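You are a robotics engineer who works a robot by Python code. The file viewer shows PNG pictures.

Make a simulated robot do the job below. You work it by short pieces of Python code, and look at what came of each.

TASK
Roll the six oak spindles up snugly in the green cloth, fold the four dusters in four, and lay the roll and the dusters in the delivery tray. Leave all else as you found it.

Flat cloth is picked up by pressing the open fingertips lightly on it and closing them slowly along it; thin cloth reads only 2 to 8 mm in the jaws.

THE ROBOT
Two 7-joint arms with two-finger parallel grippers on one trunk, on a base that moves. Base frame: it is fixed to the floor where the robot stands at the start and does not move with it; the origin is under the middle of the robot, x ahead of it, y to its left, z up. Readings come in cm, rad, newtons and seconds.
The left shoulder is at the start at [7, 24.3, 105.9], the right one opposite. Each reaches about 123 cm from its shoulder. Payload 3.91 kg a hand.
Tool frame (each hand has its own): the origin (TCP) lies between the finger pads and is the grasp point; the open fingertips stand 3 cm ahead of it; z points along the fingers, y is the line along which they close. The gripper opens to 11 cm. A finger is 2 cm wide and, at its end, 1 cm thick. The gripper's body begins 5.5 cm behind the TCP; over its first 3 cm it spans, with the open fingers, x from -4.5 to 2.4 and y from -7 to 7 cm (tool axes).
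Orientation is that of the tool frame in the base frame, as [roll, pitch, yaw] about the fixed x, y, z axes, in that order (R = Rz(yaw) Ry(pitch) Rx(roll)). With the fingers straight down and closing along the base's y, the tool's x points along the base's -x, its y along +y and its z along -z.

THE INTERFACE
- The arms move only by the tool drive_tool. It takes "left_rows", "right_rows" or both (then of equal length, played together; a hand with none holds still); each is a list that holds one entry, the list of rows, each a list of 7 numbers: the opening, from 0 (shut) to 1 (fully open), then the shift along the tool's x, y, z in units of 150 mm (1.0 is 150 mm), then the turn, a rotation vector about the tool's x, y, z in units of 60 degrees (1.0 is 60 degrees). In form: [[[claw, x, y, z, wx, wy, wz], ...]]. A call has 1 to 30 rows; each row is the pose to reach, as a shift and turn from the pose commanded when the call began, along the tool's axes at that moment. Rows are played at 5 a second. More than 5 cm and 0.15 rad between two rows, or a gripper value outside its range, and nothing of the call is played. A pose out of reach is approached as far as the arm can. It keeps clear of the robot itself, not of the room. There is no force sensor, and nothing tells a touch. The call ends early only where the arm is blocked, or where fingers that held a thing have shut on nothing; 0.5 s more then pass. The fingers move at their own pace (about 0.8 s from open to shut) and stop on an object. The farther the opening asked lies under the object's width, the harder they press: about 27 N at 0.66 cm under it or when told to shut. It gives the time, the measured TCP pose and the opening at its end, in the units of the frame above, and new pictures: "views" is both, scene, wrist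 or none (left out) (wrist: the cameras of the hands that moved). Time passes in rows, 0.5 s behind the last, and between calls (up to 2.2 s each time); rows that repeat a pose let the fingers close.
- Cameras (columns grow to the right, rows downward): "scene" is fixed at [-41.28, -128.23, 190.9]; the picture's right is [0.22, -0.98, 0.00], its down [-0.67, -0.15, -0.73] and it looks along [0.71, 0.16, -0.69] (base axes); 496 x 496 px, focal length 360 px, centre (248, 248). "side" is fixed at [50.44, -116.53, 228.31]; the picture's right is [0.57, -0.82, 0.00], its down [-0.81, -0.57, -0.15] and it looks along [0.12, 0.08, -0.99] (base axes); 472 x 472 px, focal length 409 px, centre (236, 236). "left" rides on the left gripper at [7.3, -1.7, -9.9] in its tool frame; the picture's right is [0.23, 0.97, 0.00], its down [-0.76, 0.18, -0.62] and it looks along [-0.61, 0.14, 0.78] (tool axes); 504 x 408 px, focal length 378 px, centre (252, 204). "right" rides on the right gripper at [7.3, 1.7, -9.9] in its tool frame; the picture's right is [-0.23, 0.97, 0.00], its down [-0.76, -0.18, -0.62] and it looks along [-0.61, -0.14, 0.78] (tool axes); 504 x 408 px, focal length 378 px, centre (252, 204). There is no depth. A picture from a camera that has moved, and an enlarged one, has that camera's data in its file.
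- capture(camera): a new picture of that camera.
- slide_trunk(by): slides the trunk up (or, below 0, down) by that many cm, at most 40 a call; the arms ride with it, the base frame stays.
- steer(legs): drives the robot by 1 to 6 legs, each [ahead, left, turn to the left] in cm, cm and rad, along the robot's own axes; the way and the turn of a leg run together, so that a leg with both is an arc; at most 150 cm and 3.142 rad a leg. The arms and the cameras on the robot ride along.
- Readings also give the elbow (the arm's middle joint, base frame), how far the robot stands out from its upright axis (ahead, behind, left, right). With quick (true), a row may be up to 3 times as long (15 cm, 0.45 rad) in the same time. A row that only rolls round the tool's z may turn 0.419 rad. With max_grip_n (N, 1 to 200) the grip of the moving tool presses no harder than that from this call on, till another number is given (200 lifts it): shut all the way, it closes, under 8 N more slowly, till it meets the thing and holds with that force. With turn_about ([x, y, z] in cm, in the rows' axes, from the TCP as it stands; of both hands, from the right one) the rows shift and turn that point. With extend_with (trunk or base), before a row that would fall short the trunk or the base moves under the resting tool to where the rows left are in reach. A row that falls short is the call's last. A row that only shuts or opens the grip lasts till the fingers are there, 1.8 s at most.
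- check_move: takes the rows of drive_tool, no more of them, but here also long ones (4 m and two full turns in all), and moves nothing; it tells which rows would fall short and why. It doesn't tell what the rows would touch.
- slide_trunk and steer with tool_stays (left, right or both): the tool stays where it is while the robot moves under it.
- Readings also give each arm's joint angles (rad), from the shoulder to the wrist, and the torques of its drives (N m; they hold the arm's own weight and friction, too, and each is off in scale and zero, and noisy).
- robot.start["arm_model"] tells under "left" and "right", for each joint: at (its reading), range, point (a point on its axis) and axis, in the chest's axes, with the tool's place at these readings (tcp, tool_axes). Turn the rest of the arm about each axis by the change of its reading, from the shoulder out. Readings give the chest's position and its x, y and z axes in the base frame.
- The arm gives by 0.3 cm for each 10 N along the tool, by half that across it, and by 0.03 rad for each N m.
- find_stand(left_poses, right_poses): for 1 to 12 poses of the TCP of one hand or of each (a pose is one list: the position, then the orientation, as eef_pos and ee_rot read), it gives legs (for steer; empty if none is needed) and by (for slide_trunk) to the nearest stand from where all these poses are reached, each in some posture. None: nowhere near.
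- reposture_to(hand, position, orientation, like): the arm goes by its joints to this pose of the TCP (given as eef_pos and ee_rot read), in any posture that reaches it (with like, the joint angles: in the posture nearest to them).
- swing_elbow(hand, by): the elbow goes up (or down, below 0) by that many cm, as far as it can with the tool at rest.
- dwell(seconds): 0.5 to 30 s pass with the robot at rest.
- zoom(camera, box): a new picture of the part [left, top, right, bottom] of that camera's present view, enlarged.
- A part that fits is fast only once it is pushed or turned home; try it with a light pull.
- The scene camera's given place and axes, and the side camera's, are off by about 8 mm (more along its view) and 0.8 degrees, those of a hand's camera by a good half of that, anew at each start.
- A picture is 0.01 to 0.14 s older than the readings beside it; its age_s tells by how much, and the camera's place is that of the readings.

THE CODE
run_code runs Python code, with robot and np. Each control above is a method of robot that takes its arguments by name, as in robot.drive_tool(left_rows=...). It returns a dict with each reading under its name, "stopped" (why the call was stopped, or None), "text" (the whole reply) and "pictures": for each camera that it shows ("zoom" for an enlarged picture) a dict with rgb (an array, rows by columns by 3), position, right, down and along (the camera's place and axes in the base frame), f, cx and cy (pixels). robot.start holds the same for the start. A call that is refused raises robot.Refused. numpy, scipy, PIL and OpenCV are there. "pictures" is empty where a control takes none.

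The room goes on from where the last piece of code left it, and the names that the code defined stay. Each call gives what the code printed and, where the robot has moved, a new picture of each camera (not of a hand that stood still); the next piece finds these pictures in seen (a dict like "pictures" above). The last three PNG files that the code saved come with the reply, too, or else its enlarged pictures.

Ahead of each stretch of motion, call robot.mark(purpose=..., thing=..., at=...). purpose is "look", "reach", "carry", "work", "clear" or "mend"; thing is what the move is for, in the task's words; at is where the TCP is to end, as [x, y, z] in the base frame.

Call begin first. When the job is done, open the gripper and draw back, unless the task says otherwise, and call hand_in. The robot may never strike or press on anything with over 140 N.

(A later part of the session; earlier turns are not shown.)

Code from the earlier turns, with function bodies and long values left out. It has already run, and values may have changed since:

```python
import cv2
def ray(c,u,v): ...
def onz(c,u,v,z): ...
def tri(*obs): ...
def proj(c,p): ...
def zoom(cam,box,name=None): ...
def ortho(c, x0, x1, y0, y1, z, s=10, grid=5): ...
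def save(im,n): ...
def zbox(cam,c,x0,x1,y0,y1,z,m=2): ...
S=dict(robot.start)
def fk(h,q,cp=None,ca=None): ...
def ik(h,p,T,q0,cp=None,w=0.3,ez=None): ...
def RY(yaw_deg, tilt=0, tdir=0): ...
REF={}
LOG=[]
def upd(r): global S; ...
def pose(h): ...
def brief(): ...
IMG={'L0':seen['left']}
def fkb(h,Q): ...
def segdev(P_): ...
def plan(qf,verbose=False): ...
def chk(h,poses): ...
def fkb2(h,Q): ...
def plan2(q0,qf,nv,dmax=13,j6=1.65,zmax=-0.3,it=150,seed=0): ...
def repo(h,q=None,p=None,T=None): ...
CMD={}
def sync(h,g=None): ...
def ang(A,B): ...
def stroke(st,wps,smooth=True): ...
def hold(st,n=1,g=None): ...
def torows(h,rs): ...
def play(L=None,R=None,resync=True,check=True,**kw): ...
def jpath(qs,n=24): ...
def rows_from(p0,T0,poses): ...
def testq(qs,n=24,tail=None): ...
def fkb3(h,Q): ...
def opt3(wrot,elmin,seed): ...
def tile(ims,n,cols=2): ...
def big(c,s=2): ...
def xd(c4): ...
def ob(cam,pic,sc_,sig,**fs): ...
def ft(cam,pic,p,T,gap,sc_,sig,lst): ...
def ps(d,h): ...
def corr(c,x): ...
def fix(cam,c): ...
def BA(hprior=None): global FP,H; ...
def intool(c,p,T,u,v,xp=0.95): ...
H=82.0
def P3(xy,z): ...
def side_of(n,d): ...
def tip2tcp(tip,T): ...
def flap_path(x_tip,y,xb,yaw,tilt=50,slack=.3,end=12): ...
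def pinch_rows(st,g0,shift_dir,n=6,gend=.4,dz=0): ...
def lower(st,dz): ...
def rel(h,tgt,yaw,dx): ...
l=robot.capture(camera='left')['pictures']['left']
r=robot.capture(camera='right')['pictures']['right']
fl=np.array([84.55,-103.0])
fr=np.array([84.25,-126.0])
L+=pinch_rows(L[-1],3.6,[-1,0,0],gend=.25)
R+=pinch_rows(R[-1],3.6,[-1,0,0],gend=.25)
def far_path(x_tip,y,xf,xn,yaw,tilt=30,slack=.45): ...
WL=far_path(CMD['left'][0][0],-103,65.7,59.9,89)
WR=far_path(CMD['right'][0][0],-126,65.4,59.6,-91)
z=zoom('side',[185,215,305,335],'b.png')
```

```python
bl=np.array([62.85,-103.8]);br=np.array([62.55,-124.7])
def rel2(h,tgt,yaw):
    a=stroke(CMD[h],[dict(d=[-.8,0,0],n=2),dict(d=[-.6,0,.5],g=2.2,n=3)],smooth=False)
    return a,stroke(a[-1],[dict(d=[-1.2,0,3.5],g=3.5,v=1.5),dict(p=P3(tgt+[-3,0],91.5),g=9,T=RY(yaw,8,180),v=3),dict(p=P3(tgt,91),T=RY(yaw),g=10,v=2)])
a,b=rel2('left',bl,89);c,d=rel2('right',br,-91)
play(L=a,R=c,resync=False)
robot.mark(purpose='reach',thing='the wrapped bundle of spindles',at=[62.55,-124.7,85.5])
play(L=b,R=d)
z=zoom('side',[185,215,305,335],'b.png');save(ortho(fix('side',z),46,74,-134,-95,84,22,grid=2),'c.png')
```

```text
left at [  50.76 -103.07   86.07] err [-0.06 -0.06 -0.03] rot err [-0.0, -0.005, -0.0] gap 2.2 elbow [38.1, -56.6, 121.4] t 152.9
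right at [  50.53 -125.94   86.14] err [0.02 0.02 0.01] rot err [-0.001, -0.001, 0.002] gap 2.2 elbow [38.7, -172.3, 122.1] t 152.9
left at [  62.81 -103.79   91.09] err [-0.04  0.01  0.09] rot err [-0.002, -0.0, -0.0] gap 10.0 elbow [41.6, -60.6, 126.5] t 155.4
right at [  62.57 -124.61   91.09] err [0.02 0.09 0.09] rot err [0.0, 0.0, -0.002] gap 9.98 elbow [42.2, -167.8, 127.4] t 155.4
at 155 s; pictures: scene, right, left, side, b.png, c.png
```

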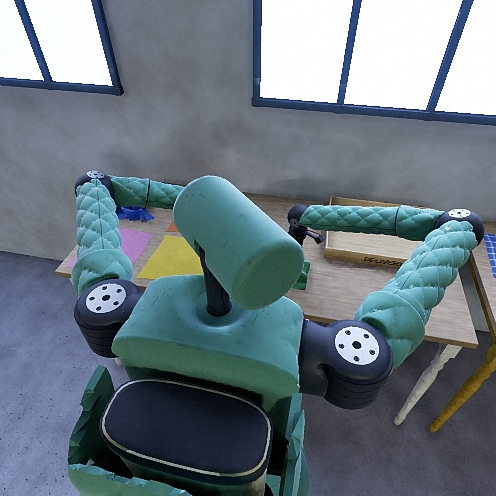

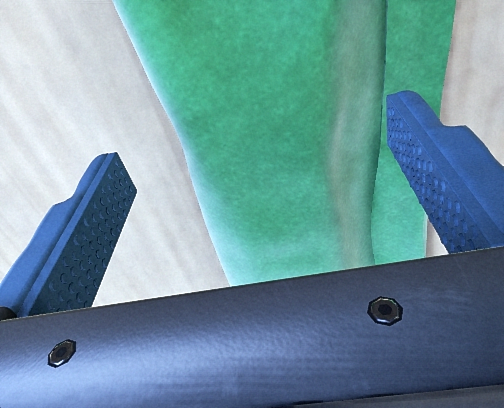

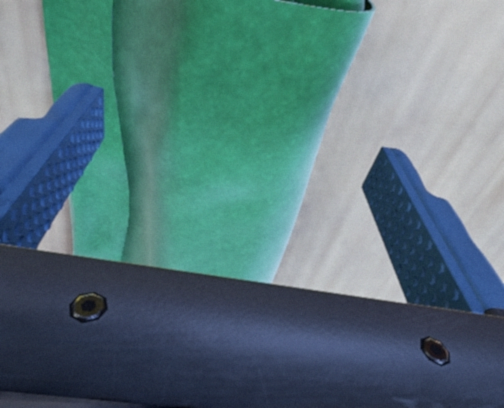

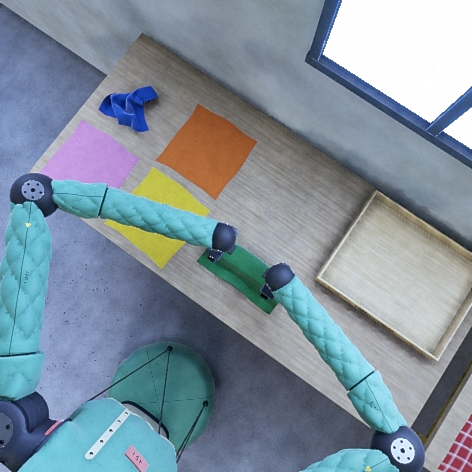

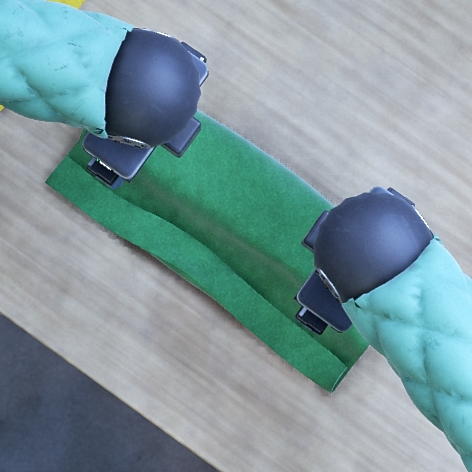

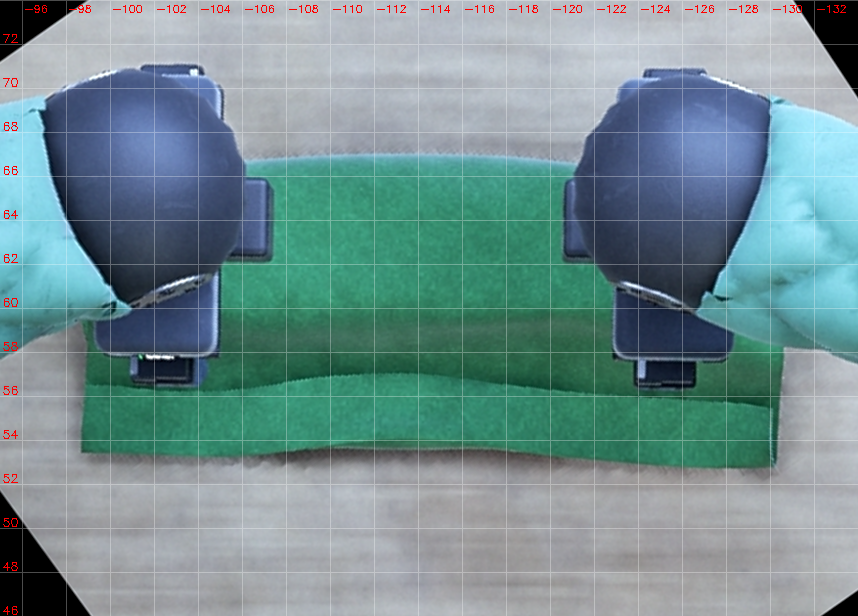

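```python
L=stroke(CMD['left'],[dict(p=P3(bl+[.05,0],88.5),T=RY(89),g=9.1,v=1.4),dict(p=P3(bl,85.55),v=1.0)])
R=stroke(CMD['right'],[dict(p=P3(br+[.1,0],88.5),T=RY(-91),g=9.1,v=1.4),dict(p=P3(br,85.55),v=1.0)])
L+=hold(L[-1],1,7.5)+hold(L[-1],1,4.9);R+=hold(R[-1],1,7.5)+hold(R[-1],1,4.9)
play(L=L,R=R)
z=zoom('side',[185,215,305,335],'b.png')
```

```text
left at [  63.66 -103.83   85.71] err [ 0.81 -0.03  0.16] rot err [-0.002, -0.009, 0.002] gap 5.71 elbow [42.1, -61.6, 123.9] t 158.6
right at [  63.29 -124.75   85.58] err [ 0.74 -0.05  0.03] rot err [-0.0, -0.002, -0.004] gap 5.74 elbow [42.5, -167.0, 124.3] t 158.6
at 159 s; pictures: scene, right, left, side, b.png
```

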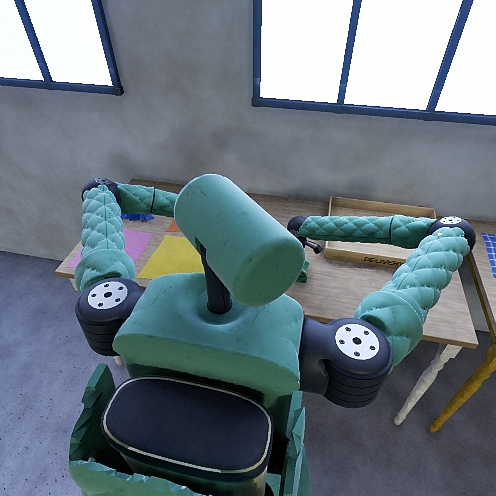

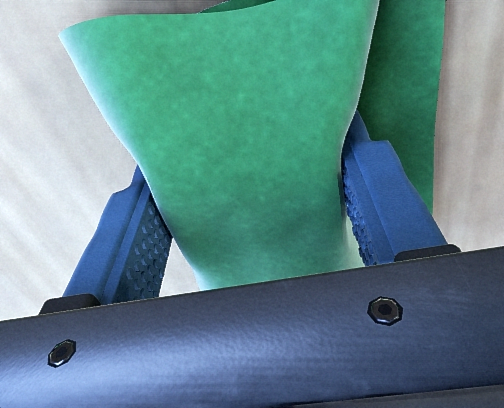

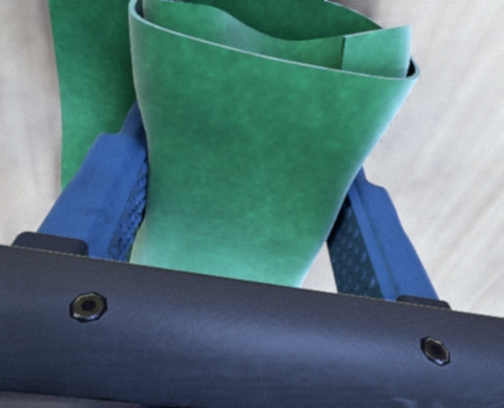

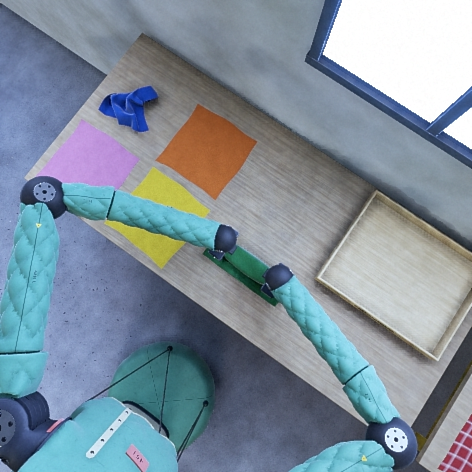

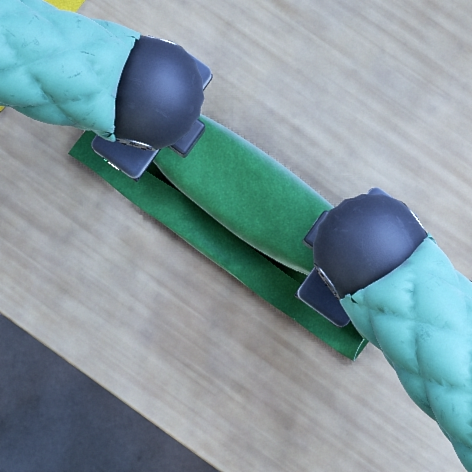

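```python
for d in LOG[-4:]:
    print(d['time_s'],d['robot x, y, heading'],d['chest position'],d['chest axes'][0],d['left_eef_pos'],d['left_joint torques'],d['right_joint torques'])
r=robot.capture(camera='side');print({k:v for k,v in r.items() if k not in('pictures','text')})
```

```text
151.5 [-10.67, -114.98, -0.016] [-9.53, -115.0, 127.9] [0.9999, -0.012, -0.0092] [52.22, -103.01, 85.6] [48.18, 3.95, 14.05, 6.23, -0.67, -0.47, -0.45] [38.12, 0.84, 16.18, 4.84, -0.21, -0.23, -0.21]
152.9 [-10.67, -114.98, -0.016] [-9.56, -115.0, 127.84] [0.9999, -0.0121, -0.0089] [50.76, -103.07, 86.07] [46.3, 4.11, 13.36, 6.41, -0.64, -0.87, -0.42] [35.95, 0.19, 15.67, 4.47, -0.37, -0.29, 0.04]
155.4 [-10.67, -114.98, -0.016] [-9.34, -115.01, 127.76] [0.9999, -0.012, -0.0107] [62.81, -103.79, 91.09] [57.36, 1.57, 16.53, 2.35, -0.17, -0.34, -0.38] [45.22, -0.61, 19.24, -0.14, -0.05, -0.3, 0.02]
158.6 [-10.63, -114.98, -0.016] [-8.88, -115.02, 127.87] [0.9998, -0.0121, -0.0139] [63.66, -103.83, 85.71] [45.34, 2.2, 10.32, 9.96, 2.57, -2.12, -0.46] [36.58, -1.27, 13.17, 9.13, 2.59, -1.31, -0.22]
{'stopped': None, 'taken': ''}
at 163 s; pictures: none, as the robot has not moved
```

```python
CMD['left']=(P3(bl,85.55),RY(89),4.9);CMD['right']=(P3(br,85.55),RY(-91),4.9)
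robot.mark(purpose='work',thing='the roll: wind its tail under it',at=[61,-124.7,85.8])
W=[dict(d=[.3,0,2],v=1),dict(d=[7,0,9],v=2.2)]
play(L=stroke(CMD['left'],W),R=stroke(CMD['right'],W),resync=False)
z=zoom('side',[195,200,315,320],'b.png');zoom('scene',[270,215,340,300],'a.png')
print(S['left_joint torques'],S['right_joint torques'])
```

```text
left at [  70.14 -103.77   96.51] err [-0.01  0.03 -0.04] rot err [0.002, -0.002, -0.0] gap 5.71 elbow [42.9, -62.8, 128.9] t 165.8
right at [  69.84 -124.76   96.55] err [-0.01 -0.06  0.  ] rot err [-0.003, -0.0, 0.001] gap 5.74 elbow [43.2, -165.9, 129.7] t 165.8
[61.76, -0.12, 18.3, 1.76, -0.12, 0.51, -0.32] [49.35, -3.41, 21.24, -0.48, 0.33, 0.37, 0.07]
at 167 s; pictures: scene, right, left, side, b.png, a.png
```

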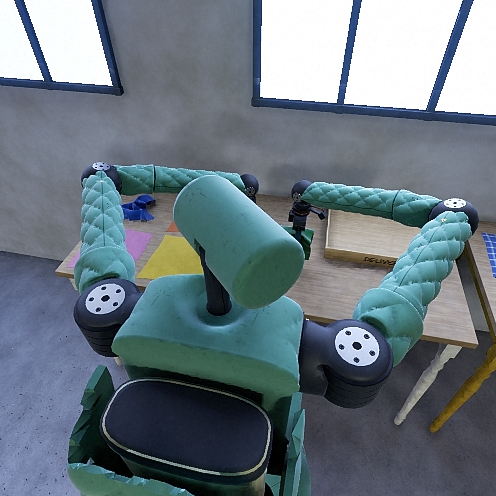

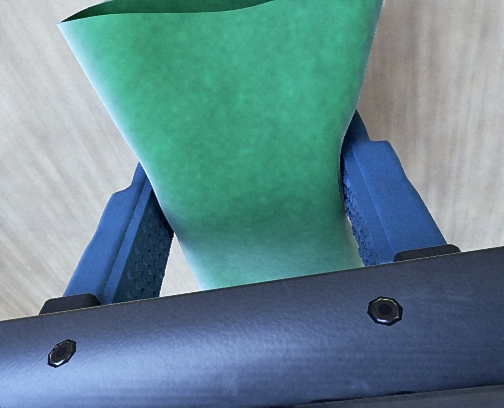

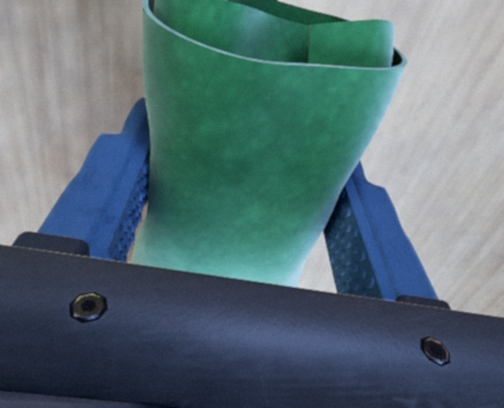

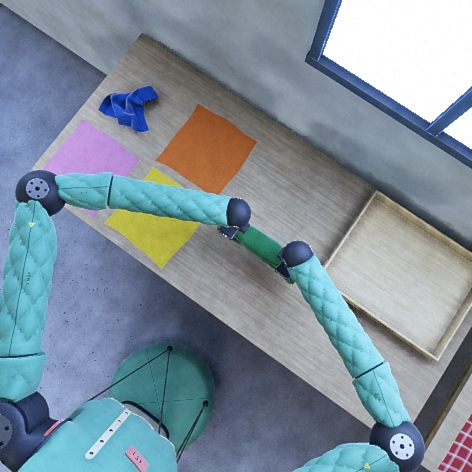

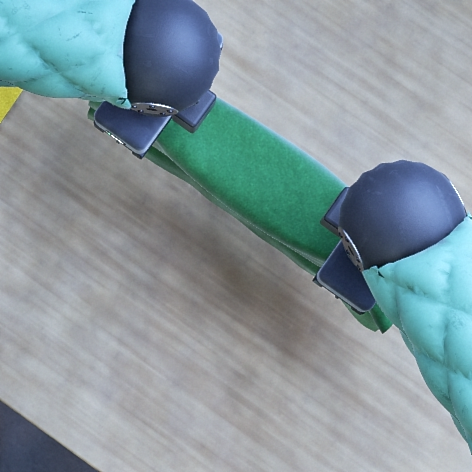

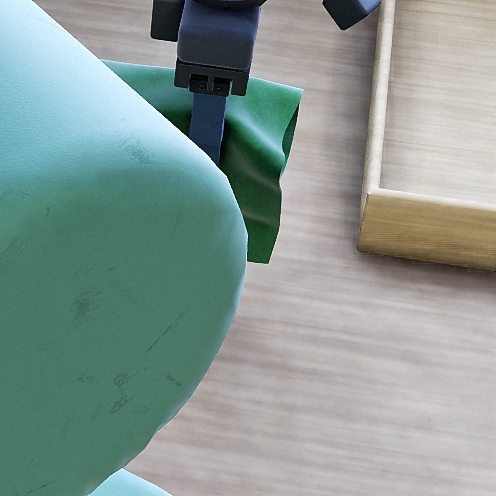

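```python
zs=zoom('scene',[270,215,340,300]);c=fix('scene',zs)
def onx(c,u,v,x):
    o,d=ray(c,u,v);return o+d*(x-o[0])/d[0]
for x in(65.5,66.5,67.5):print(onx(c,270,263,x))
print(tri((c,270,263),(fix('side',z),374,333)))
```

```text
[  65.5  -130.25   86.38]
[  66.5  -130.27   85.4 ]
[  67.5  -130.29   84.42]
(array([  65.34, -130.18,   86.53]), [0.07, 0.07])
at 171 s; pictures: 216_zoom.png
```

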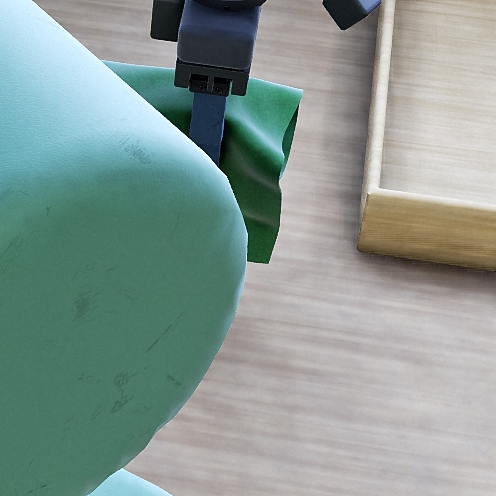

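```python
def land(h,z_end,x_end):
    p=CMD[h][0]
    return stroke(CMD[h],[dict(p=[p[0]-1.2,p[1],z_end+5.9],v=2),dict(p=[p[0]-4.5,p[1],z_end+4.6],v=1.5),dict(p=[x_end+2,p[1],z_end+1.1],v=1.5),dict(p=[x_end+.3,p[1],z_end+.5],v=1),dict(p=[x_end,p[1],z_end],v=.5)])
play(L=land('left',85.85,59.15),R=land('right',85.78,58.85),resync=False)
print(S['left_joint torques'],S['right_joint torques'])
z=zoom('side',[185,215,305,335],'b.png')
```

```text
left at [  59.42 -103.79   86.89] err [0.27 0.01 1.04] rot err [0.001, -0.037, -0.001] gap 5.6 elbow [41.2, -60.3, 124.6] t 176.9
right at [  59.16 -124.73   86.79] err [ 0.31 -0.03  1.01] rot err [-0.001, -0.034, 0.001] gap 5.68 elbow [41.8, -168.3, 125.1] t 176.9
[33.21, -1.68, 5.67, 5.07, 2.16, 0.3, -0.32] [25.64, -3.86, 5.54, 3.59, 2.03, 0.48, 0.08]
at 178 s; pictures: scene, right, left, side, b.png
```

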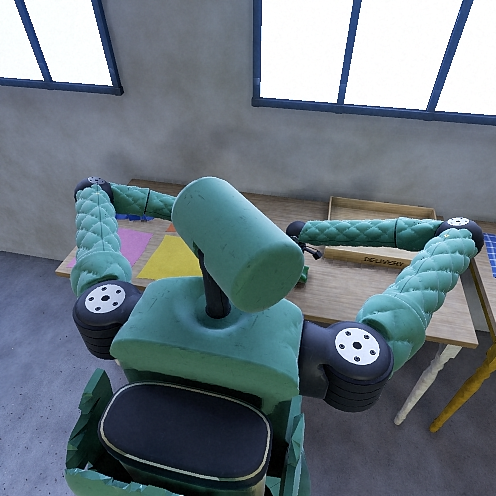

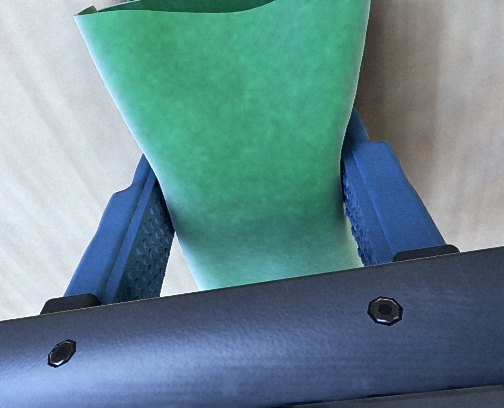

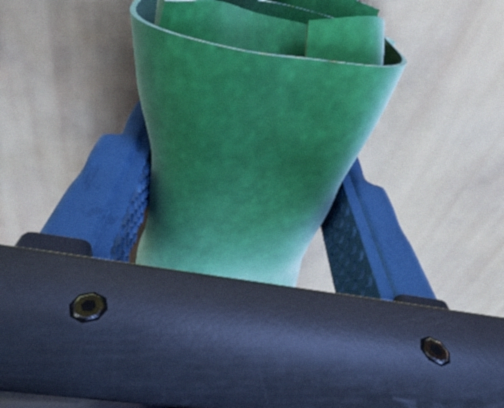

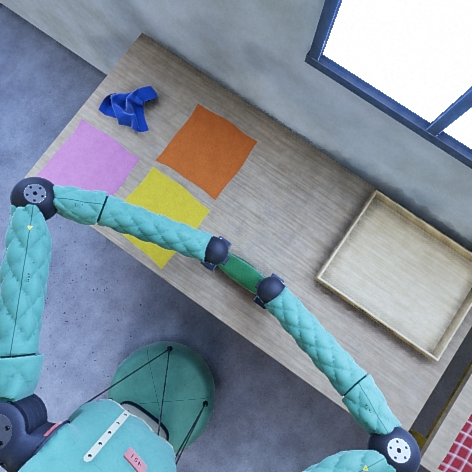

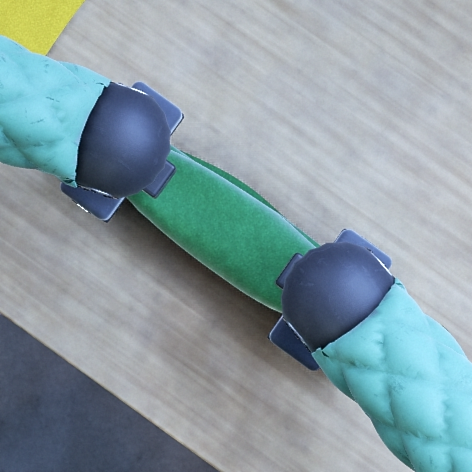

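```python
tile([zoom('left',[100,0,420,259])['rgb'],zoom('right',[60,0,380,259])['rgb']],'a.png')
zoom('scene',[280,245,330,305],'b.png')
save(ortho(fix('side',z),46,74,-134,-95,83,22,grid=2),'c.png')
```

```text
at 182 s; pictures: a.png, b.png, c.png
```

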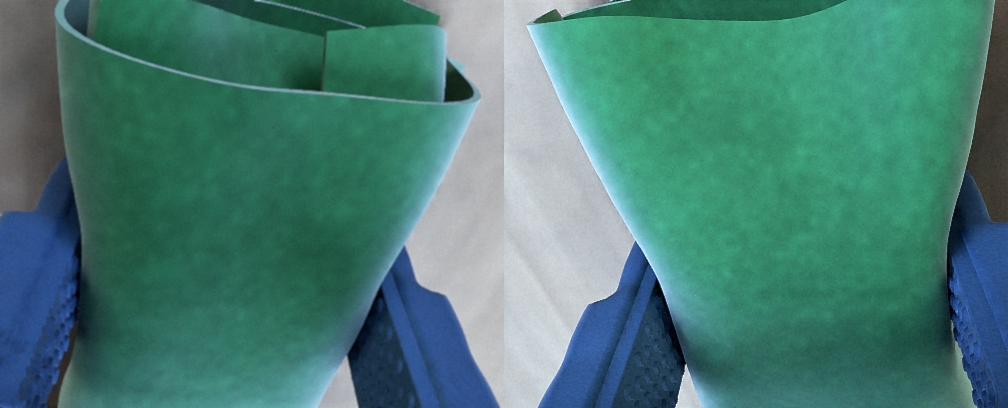

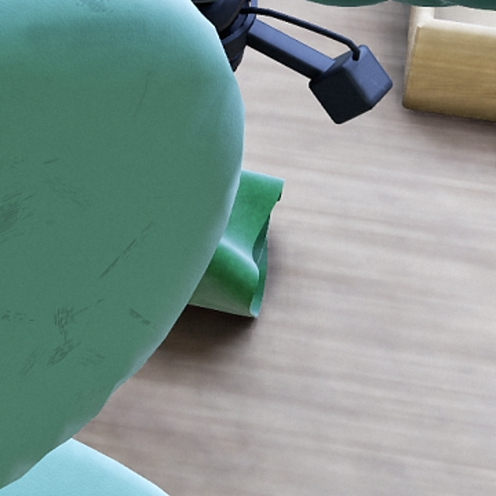

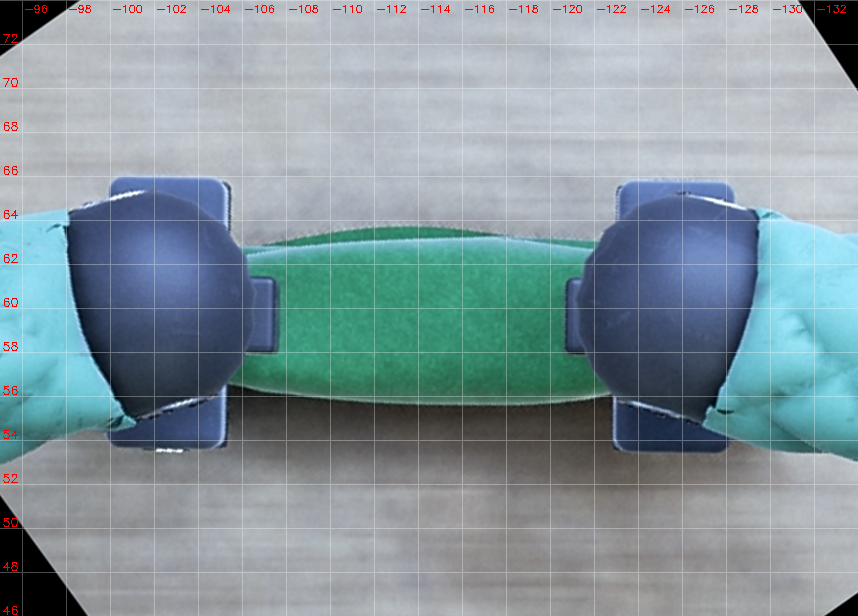

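```python
robot.mark(purpose='clear',thing='the roll',at=[59,-124.7,94])
def off(h):
    a=stroke(CMD[h],[dict(d=[.2,0,.85],n=2)],smooth=False);a+=stroke(a[-1],[dict(d=[0,0,.3],g=8.6,n=3)],smooth=False)
    return a+stroke(a[-1],[dict(d=[0,0,8],v=2)])
play(L=off('left'),R=off('right'))
z=zoom('side',[185,215,305,335],'b.png');save(ortho(fix('side',z),46,74,-134,-95,84,22,grid=2),'c.png')
```

```text
left at [  59.37 -103.83   94.94] err [ 0.02 -0.03 -0.06] rot err [0.002, -0.006, -0.003] gap 8.55 elbow [40.5, -59.1, 128.6] t 185.8
right at [  59.08 -124.72   94.91] err [ 0.03 -0.02 -0.02] rot err [-0.0, -0.0, 0.0] gap 8.58 elbow [41.0, -169.5, 129.3] t 185.8
at 186 s; pictures: scene, right, left, side, b.png, c.png
```

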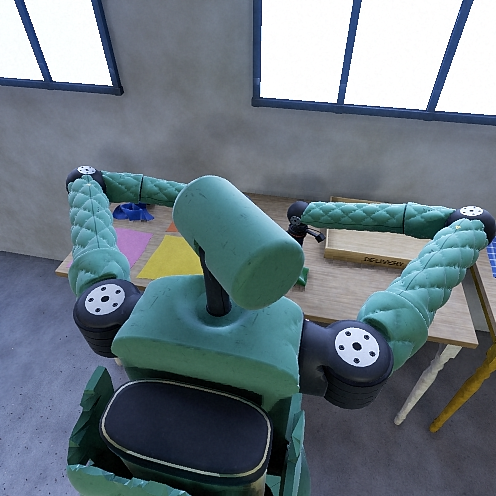

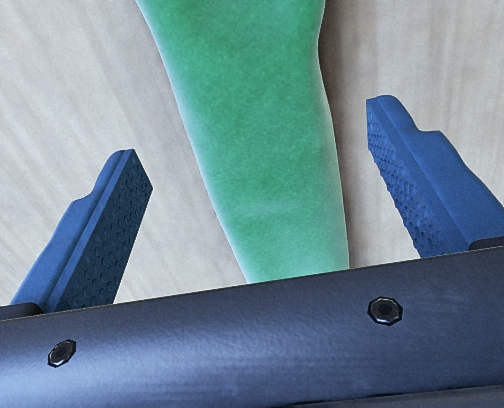

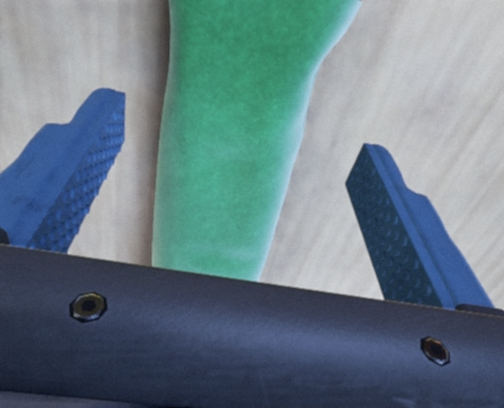

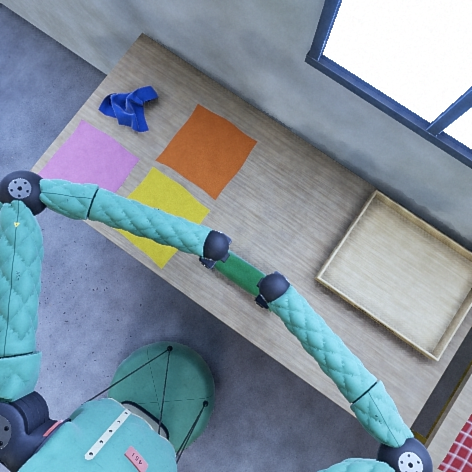

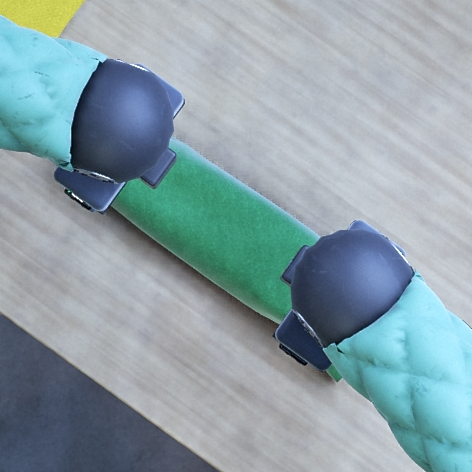

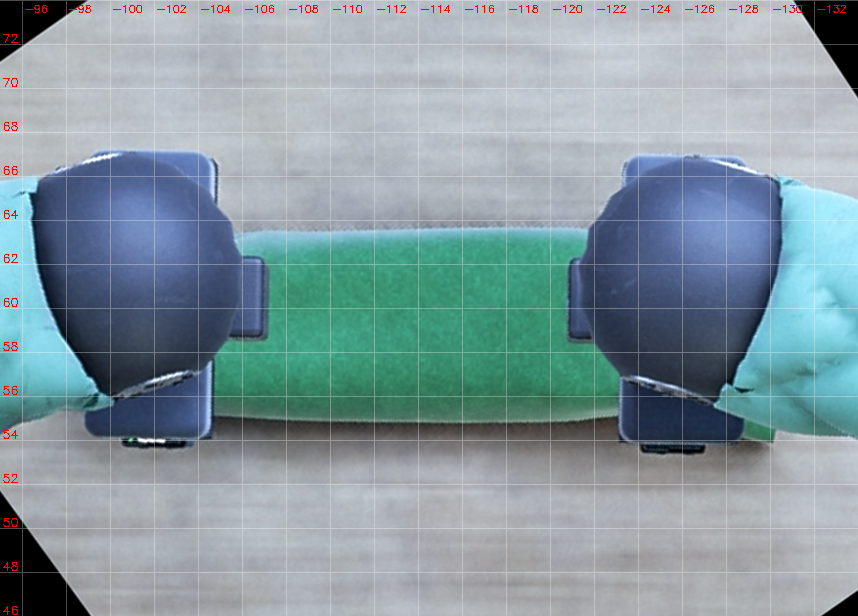

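```python
robot.mark(purpose='reach',thing='yellow duster',at=[58,-88,85])
REF['sd_p']=zoom('side',[30,110,150,230])
upd(robot.steer(legs=[[3.8,54,0.016]]));brief();sync('left');sync('right')
HUE={'yellow':(24,38),'orange':(5,18),'pink':(125,160),'blue':(102,124),'green':(65,90)}
def seg(im,col):
    hsv=cv2.cvtColor(cv2.GaussianBlur(im,(0,0),1),cv2.COLOR_RGB2HSV);lo,hi=HUE[col]
    m=((hsv[...,0]>=lo)&(hsv[...,0]<=hi)&(hsv[...,1]>(55 if col=='pink' else 95))).astype(np.uint8)
    n,lab,st_,_=cv2.connectedComponentsWithStats(m);k=1+np.argmax(st_[1:,4]);return (lab==k).astype(np.uint8)
def outline(c,col,x0,x1,y0,y1,z=82.15,s=20,show=None):
    im=ortho(c,x0,x1,y0,y1,z,s,grid=0);m=seg(im,col)
    ct=max(cv2.findContours(m,cv2.RETR_EXTERNAL,cv2.CHAIN_APPROX_NONE)[0],key=len)[:,0,:]
    pts=np.c_[x1-(ct[:,1]+.5)/s,y1-(ct[:,0]+.5)/s]
    M=cv2.moments(ct);cen=np.array([x1-(M['m01']/M['m00']+.5)/s,y1-(M['m10']/M['m00']+.5)/s])
    (cx,cy),(w,h),a=cv2.minAreaRect(pts.astype('f4'));a0=(a+45)%90-45
    u=np.array([np.cos(np.radians(a0)),np.sin(np.radians(a0))]);v=np.array([-u[1],u[0]])
    d=pts-cen;cs=[pts[np.argmax(d@(sx*u+sy*v))] for sx,sy in((1,1),(1,-1),(-1,-1),(-1,1))]
    print(col,'centre',cen,'area',round(M['m00']/s/s,1),'rect',round(w,1),round(h,1),'ang',round(a0,1),'corners FL,FR,NR,NL',*cs)
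    if show:
        im=ortho(c,x0,x1,y0,y1,z,s,grid=5);cv2.drawContours(im,[ct[:,None,:]],-1,(255,0,0),1);save(im,show)
    return dict(c=cen,pts=pts,corners=np.array(cs),a=a0,area=M['m00']/s/s)
DU={}
DU['yellow']=outline(fix('side',REF['sd_b']),'yellow',42,76,-95,-60,show='a.png')
DU['orange']=outline(fix('side',REF['sd_b']),'orange',73,106,-95,-60,show='b.png')
DU['pink']=outline(fix('side',IMG.get('sdp',seen['side']) if False else seen['side']),'pink',42,76,-62,-28,show='c.png')
```

```text
t 189.4 stopped None base [-6.74, -61.03, 0.01]
  left [62.95, -48.11, 94.97] [3.136, -0.004, 1.573] gap 8.55 elbow [43.1, -3.7, 128.6] q [1.613, 0.703, -1.881, 1.96, 1.475, -1.293, -0.312]
  right [63.14, -69.04, 94.86] [3.142, 0.0, -1.566] gap 8.58 elbow [46.1, -114.1, 129.3] q [1.628, 0.644, -1.901, 1.941, 1.494, -1.276, -0.262]
yellow centre [ 58.91 -77.69] area 717.2 rect 27.6 28.2 ang -3.8 corners FL,FR,NR,NL [ 72.72 -64.92] [ 71.33 -91.62] [ 44.33 -89.78] [ 45.73 -63.08]
orange centre [ 89.49 -77.82] area 722.5 rect 28.3 27.7 ang 0.2 corners FL,FR,NR,NL [102.38 -64.03] [102.88 -90.92] [ 75.78 -91.03] [ 75.17 -64.17]
pink centre [ 61.85 -44.47] area 552.1 rect 27.7 27.2 ang -0.3 corners FL,FR,NR,NL [ 71.97 -32.17] [ 72.03 -58.98] [ 56.88 -59.23] [ 46.02 -31.88]
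at 189 s; pictures: scene, right, left, side, a.png, b.png, c.png
```

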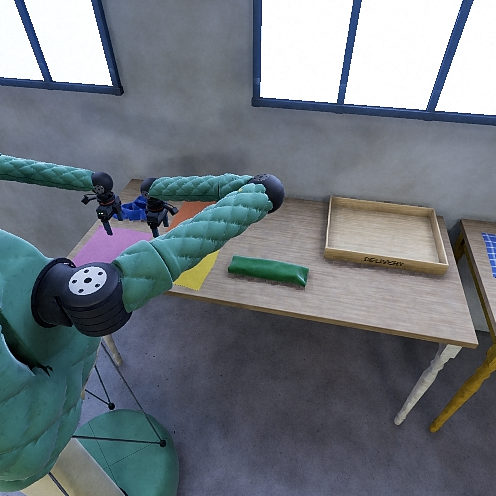

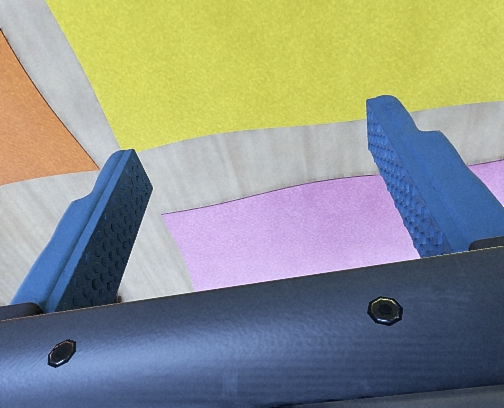

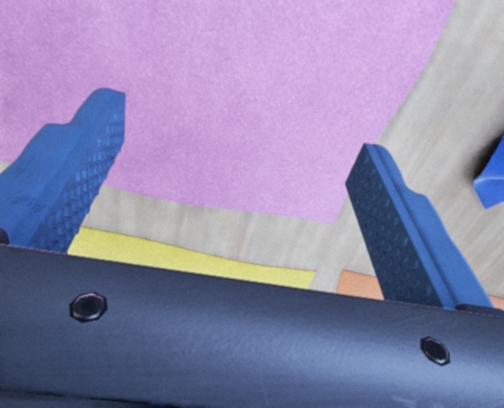

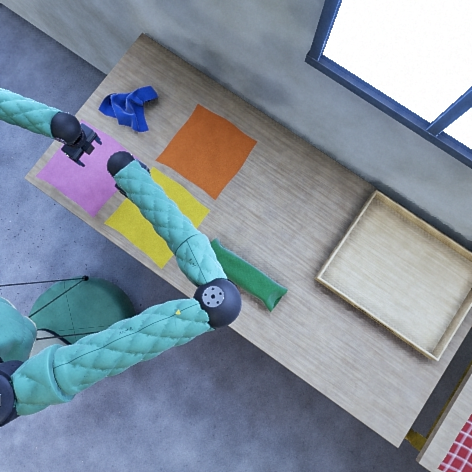

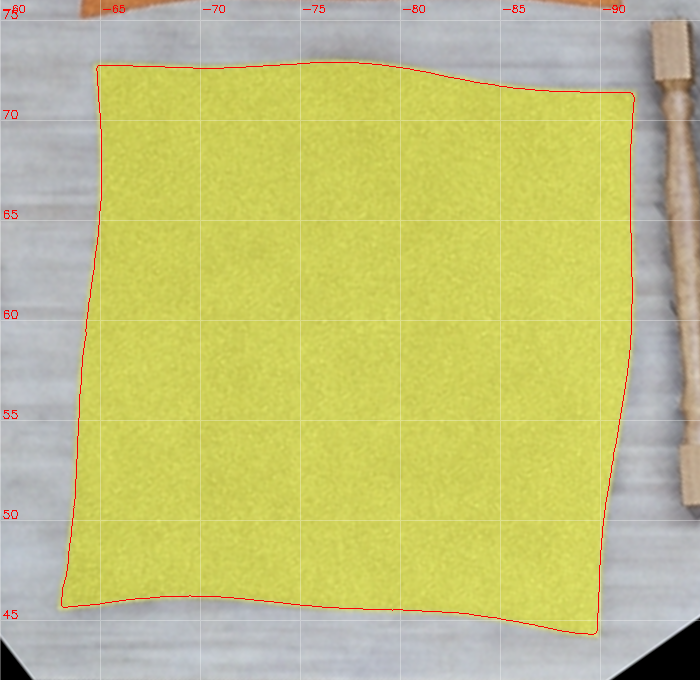

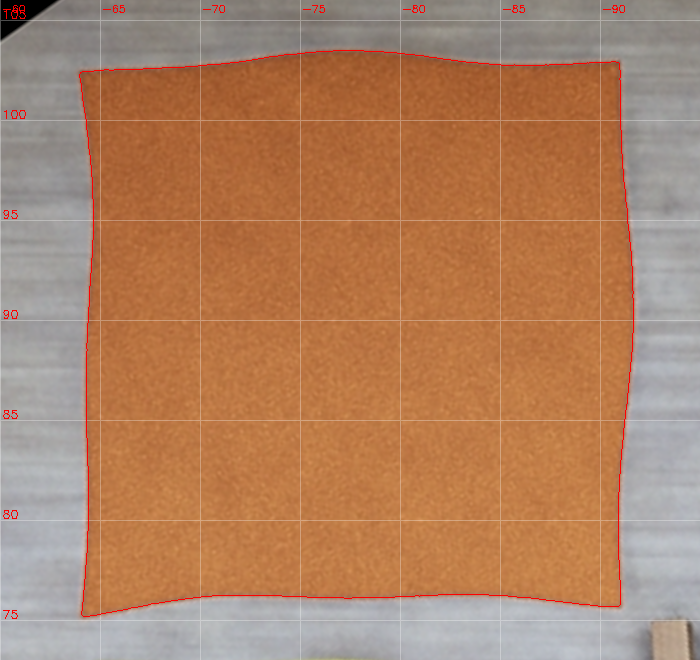

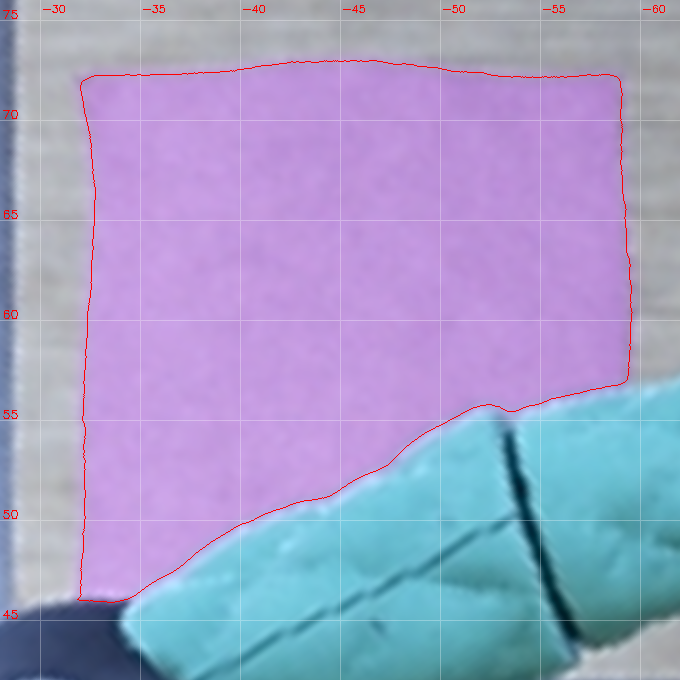

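```python
IMG['L3']=seen['left'];IMG['R3']=seen['right']
for k,uv in dict(pFR=(337,223),yFL=(316,271),oNL=(342,269)).items():print(k,onz(fix('left',IMG['L3']),*uv,82.12),FP[k])
print('pFR',onz(fix('right',IMG['R3']),162,214,82.12))
zoom('scene',[215,225,320,315],'a.png');z=zoom('side',[190,220,300,330]);save(ortho(fix('side',z),48,72,-136,-94,84,22,grid=2),'b.png')
```

```text
pFR [ 72.98 -58.97  82.12] [ 72.24 -59.03  82.13]
yFL [ 73.23 -64.68  82.12] [ 72.79 -64.74  82.13]
oNL [ 75.38 -63.93  82.12] [ 75.11 -63.97  82.13]
pFR [ 72.49 -59.39  82.12]
at 189 s; pictures: a.png, b.png
```

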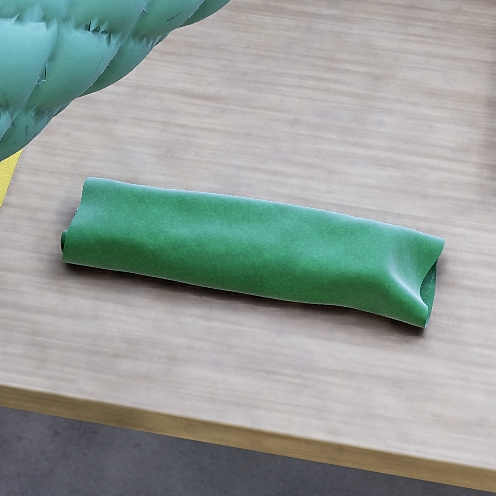

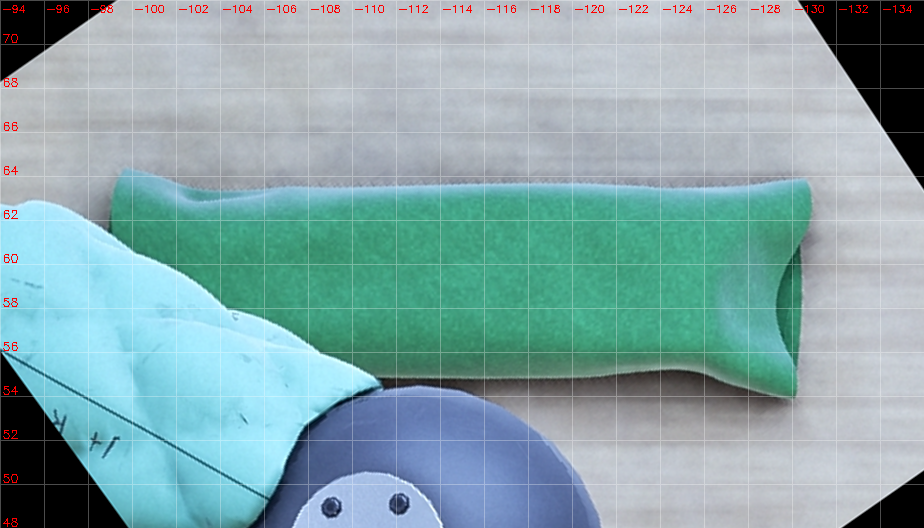

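```python
def U(a): return np.array([np.cos(np.radians(a)),np.sin(np.radians(a))])
ZP=84.9
def approach(h,xy,yaw,g,z=ZP,zc=None,v=4.0,via=None):
    W=list(via or [])+[dict(p=P3(xy,z+3.5),T=RY(yaw),g=g,v=v),dict(p=P3(xy,z+.9),v=1.4),dict(p=P3(xy,z),v=.6)]
    return stroke(CMD[h],W)
def same(L,R):
    n=max(len(L),len(R));return L+hold(L[-1],n-len(L)),R+hold(R[-1],n-len(R))
def closing(st,g0,n=6):
    # a hair of downward creep keeps the rows timed
    return [(st[0]-[0,0,.004*i],st[1],g0*(1-i/n)) for i in range(1,n+1)]+[(st[0]-[0,0,.004*n],st[1],0)]
cY=np.array([59.0,-77.65]);aY=-3.4
pl=cY+10.8*U(aY+90);pr=cY-10.8*U(aY+90)
robot.mark(purpose='reach',thing='yellow duster',at=list(P3(pr,ZP)))
L=stroke(CMD['left'],[dict(p=P3(pl,88.5),T=RY(90+aY),g=4.5),dict(p=P3(pl,86.3),v=1.4)])
R=stroke(CMD['right'],[dict(p=P3(pr,88.5),T=RY(-90+aY),g=4.5),dict(p=P3(pr,86.3),v=1.4)])
play(L=L,R=R)
L=stroke(CMD['left'],[dict(p=P3(pl,ZP),T=RY(90+aY),v=.7)]);R=stroke(CMD['right'],[dict(p=P3(pr,ZP),T=RY(-90+aY),v=.7)])
L,R=same(L,R)
robot.mark(purpose='work',thing='yellow duster: first fold',at=list(P3(pr,100)))
play(L=L+closing(L[-1],4.5),R=R+closing(R[-1],4.5),resync=False)
```

```text
left at [ 59.62 -66.81  86.25] err [-0.02  0.06 -0.05] rot err [0.002, -0.004, -0.0] gap 4.47 elbow [51.2, -19.9, 122.4] t 192.5
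right at [ 58.32 -88.37  86.33] err [-0.04  0.06  0.03] rot err [0.003, 0.0, 0.002] gap 4.49 elbow [33.81, -127.7, 126.0] t 192.5
left at [ 59.62 -66.89  85.17] err [-0.02 -0.02  0.29] rot err [0.0, 0.002, -0.0] gap 0.26 elbow [51.2, -20.1, 121.5] t 196.7
right at [ 58.41 -88.34  85.12] err [0.05 0.09 0.24] rot err [-0.005, -0.0, -0.002] gap 0.23 elbow [34.2, -127.3, 125.4] t 196.7
at 197 s; pictures: scene, right, left, side
```

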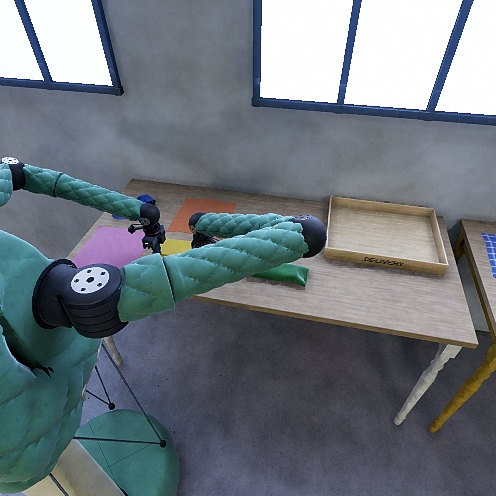

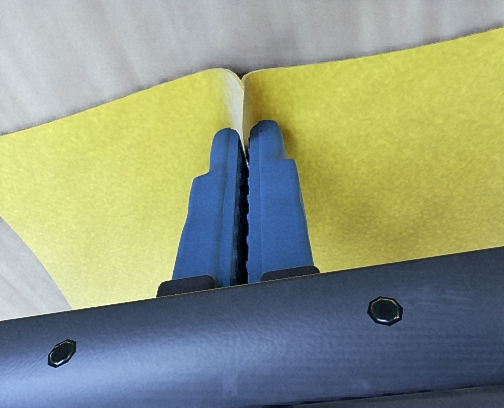

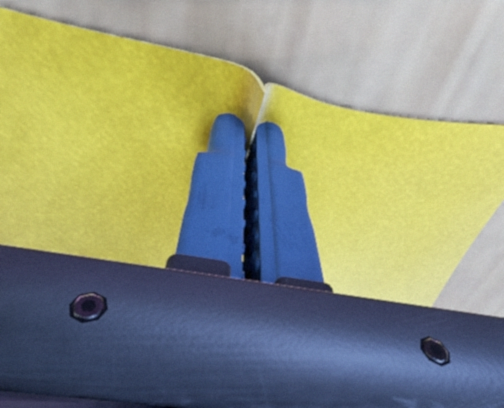

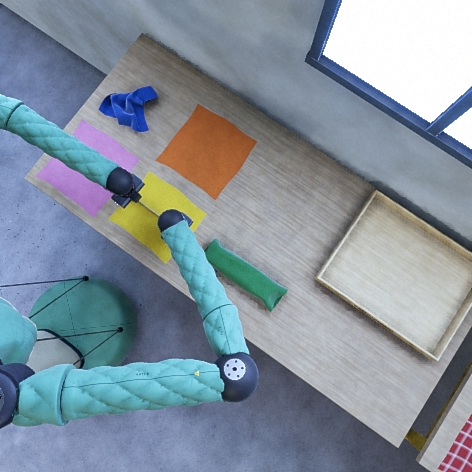

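```python
def lay_wps(xy0,hd,yaw,Lh=11.4,tilt=55,zend=2.4,z0=None,k=1.0):
    z0=H if z0 is None else z0
    u=U(hd);W=[]
    for s,z,f,n in((1.5,Lh+.3,.1,1.5),(4.5,Lh-1.5,.28,1.8),(8,Lh*.58,.55,2.3),(11.7,zend+1.4,.85,2.4),(14.5,zend,1,2)):
        T=RY(yaw,tilt*f,hd);W.append(dict(p=tip2tcp(P3(xy0+k*s*u,z0+z),T),T=T,n=n))
    return W
def lift_wps(xy1,yaw,Lh=11.4,z0=None):
    z0=H if z0 is None else z0
    return [dict(d=[0,0,2],v=1.2),dict(d=[0,0,5],v=2.4),dict(p=P3(xy1,z0+Lh+1.9+3),T=RY(yaw),v=2.2,w=.12)]
sh=-4.5*U(aY)
L=stroke(CMD['left'],lift_wps(pl+sh,90+aY));R=stroke(CMD['right'],lift_wps(pr+sh,-90+aY))
play(L=L,R=R)
zoom('scene',[120,190,240,310],'a.png')
for h,p,y in(('left',pl,90+aY),('right',pr,-90+aY)): chk(h,[(w['p'],w['T']) for w in lay_wps(p+sh,aY,y)])
```

```text
left at [ 55.19 -66.5   98.35] err [0.04 0.1  0.05] rot err [0.0, 0.002, -0.0] gap 0.26 elbow [50.7, -17.5, 129.1] t 199.1
right at [ 53.86 -88.04  98.31] err [-0.01  0.12  0.01] rot err [-0.004, -0.0, -0.004] gap 0.23 elbow [29.9, -130.4, 130.6] t 199.1
{'stopped': None, 'text': 'every row is in reach', 'every row is in reach': ''}
{'stopped': None, 'text': 'every row is in reach', 'every row is in reach': ''}
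at 200 s; pictures: scene, right, left, side, a.png
```

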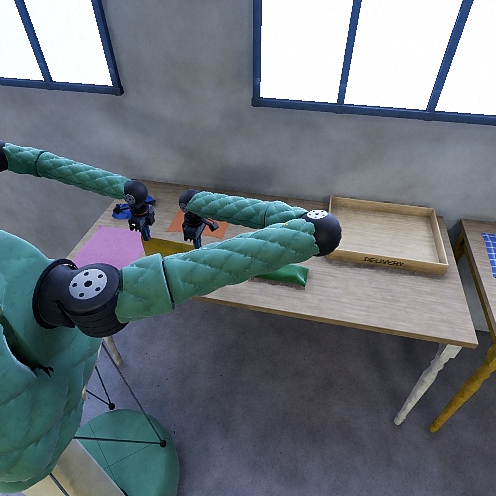

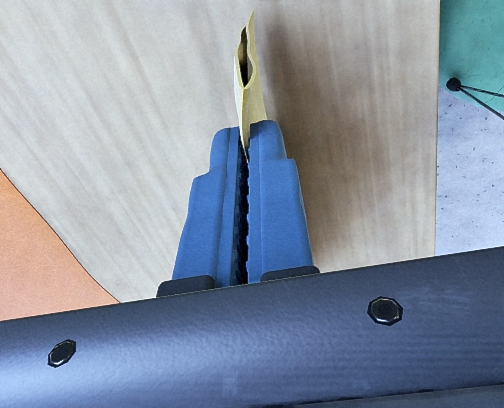

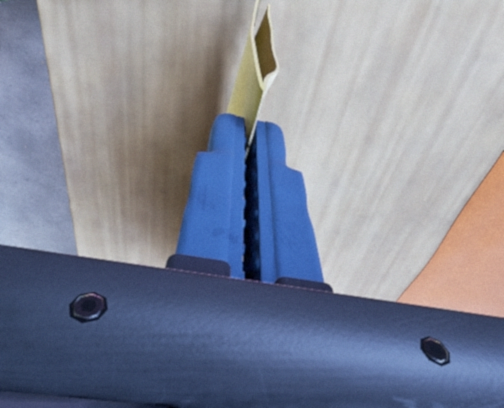

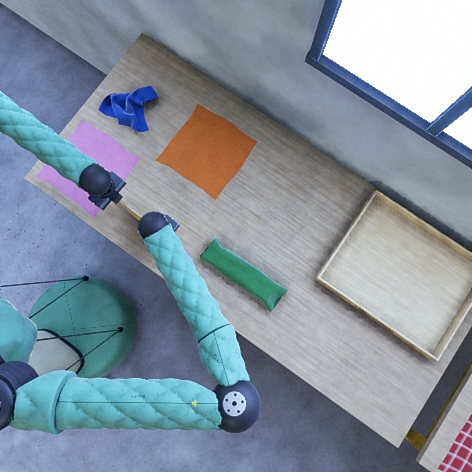

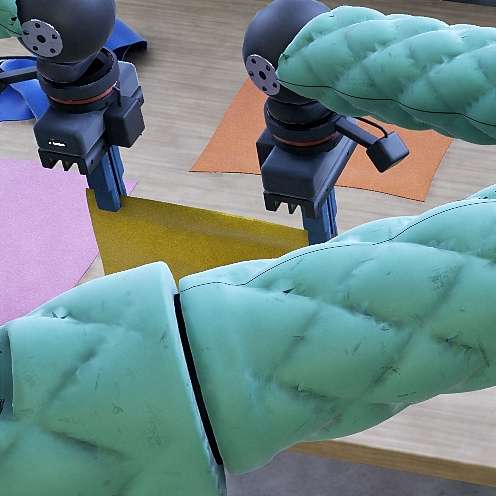

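```python
def release_rows(st,hd,g=2.0):
    u=np.r_[U(hd),0]
    a=stroke(st,[dict(d=.9*u,g=g,n=3)],smooth=False)
    return a+stroke(a[-1],[dict(d=3*u+[0,0,.9],v=1.3),dict(d=1*u+[0,0,3.5],v=2)])
L=stroke(CMD['left'],lay_wps(pl+sh,aY,90+aY));R=stroke(CMD['right'],lay_wps(pr+sh,aY,-90+aY))
play(L=L+release_rows(L[-1],aY),R=R+release_rows(R[-1],aY))
z=zoom('side',[95,145,225,275],'a.png');zoom('scene',[130,200,230,300],'b.png')
```

```text
left at [ 77.01 -67.97  90.4 ] err [ 0.04 -0.07 -0.12] rot err [-0.002, 0.004, -0.0] gap 1.97 elbow [53.4, -41.0, 120.1] t 205.2
right at [ 75.75 -89.41  90.49] err [ 0.06  0.05 -0.03] rot err [0.002, -0.001, 0.002] gap 2.03 elbow [48.3, -109.8, 122.2] t 205.2
at 205 s; pictures: scene, right, left, side, a.png, b.png
```

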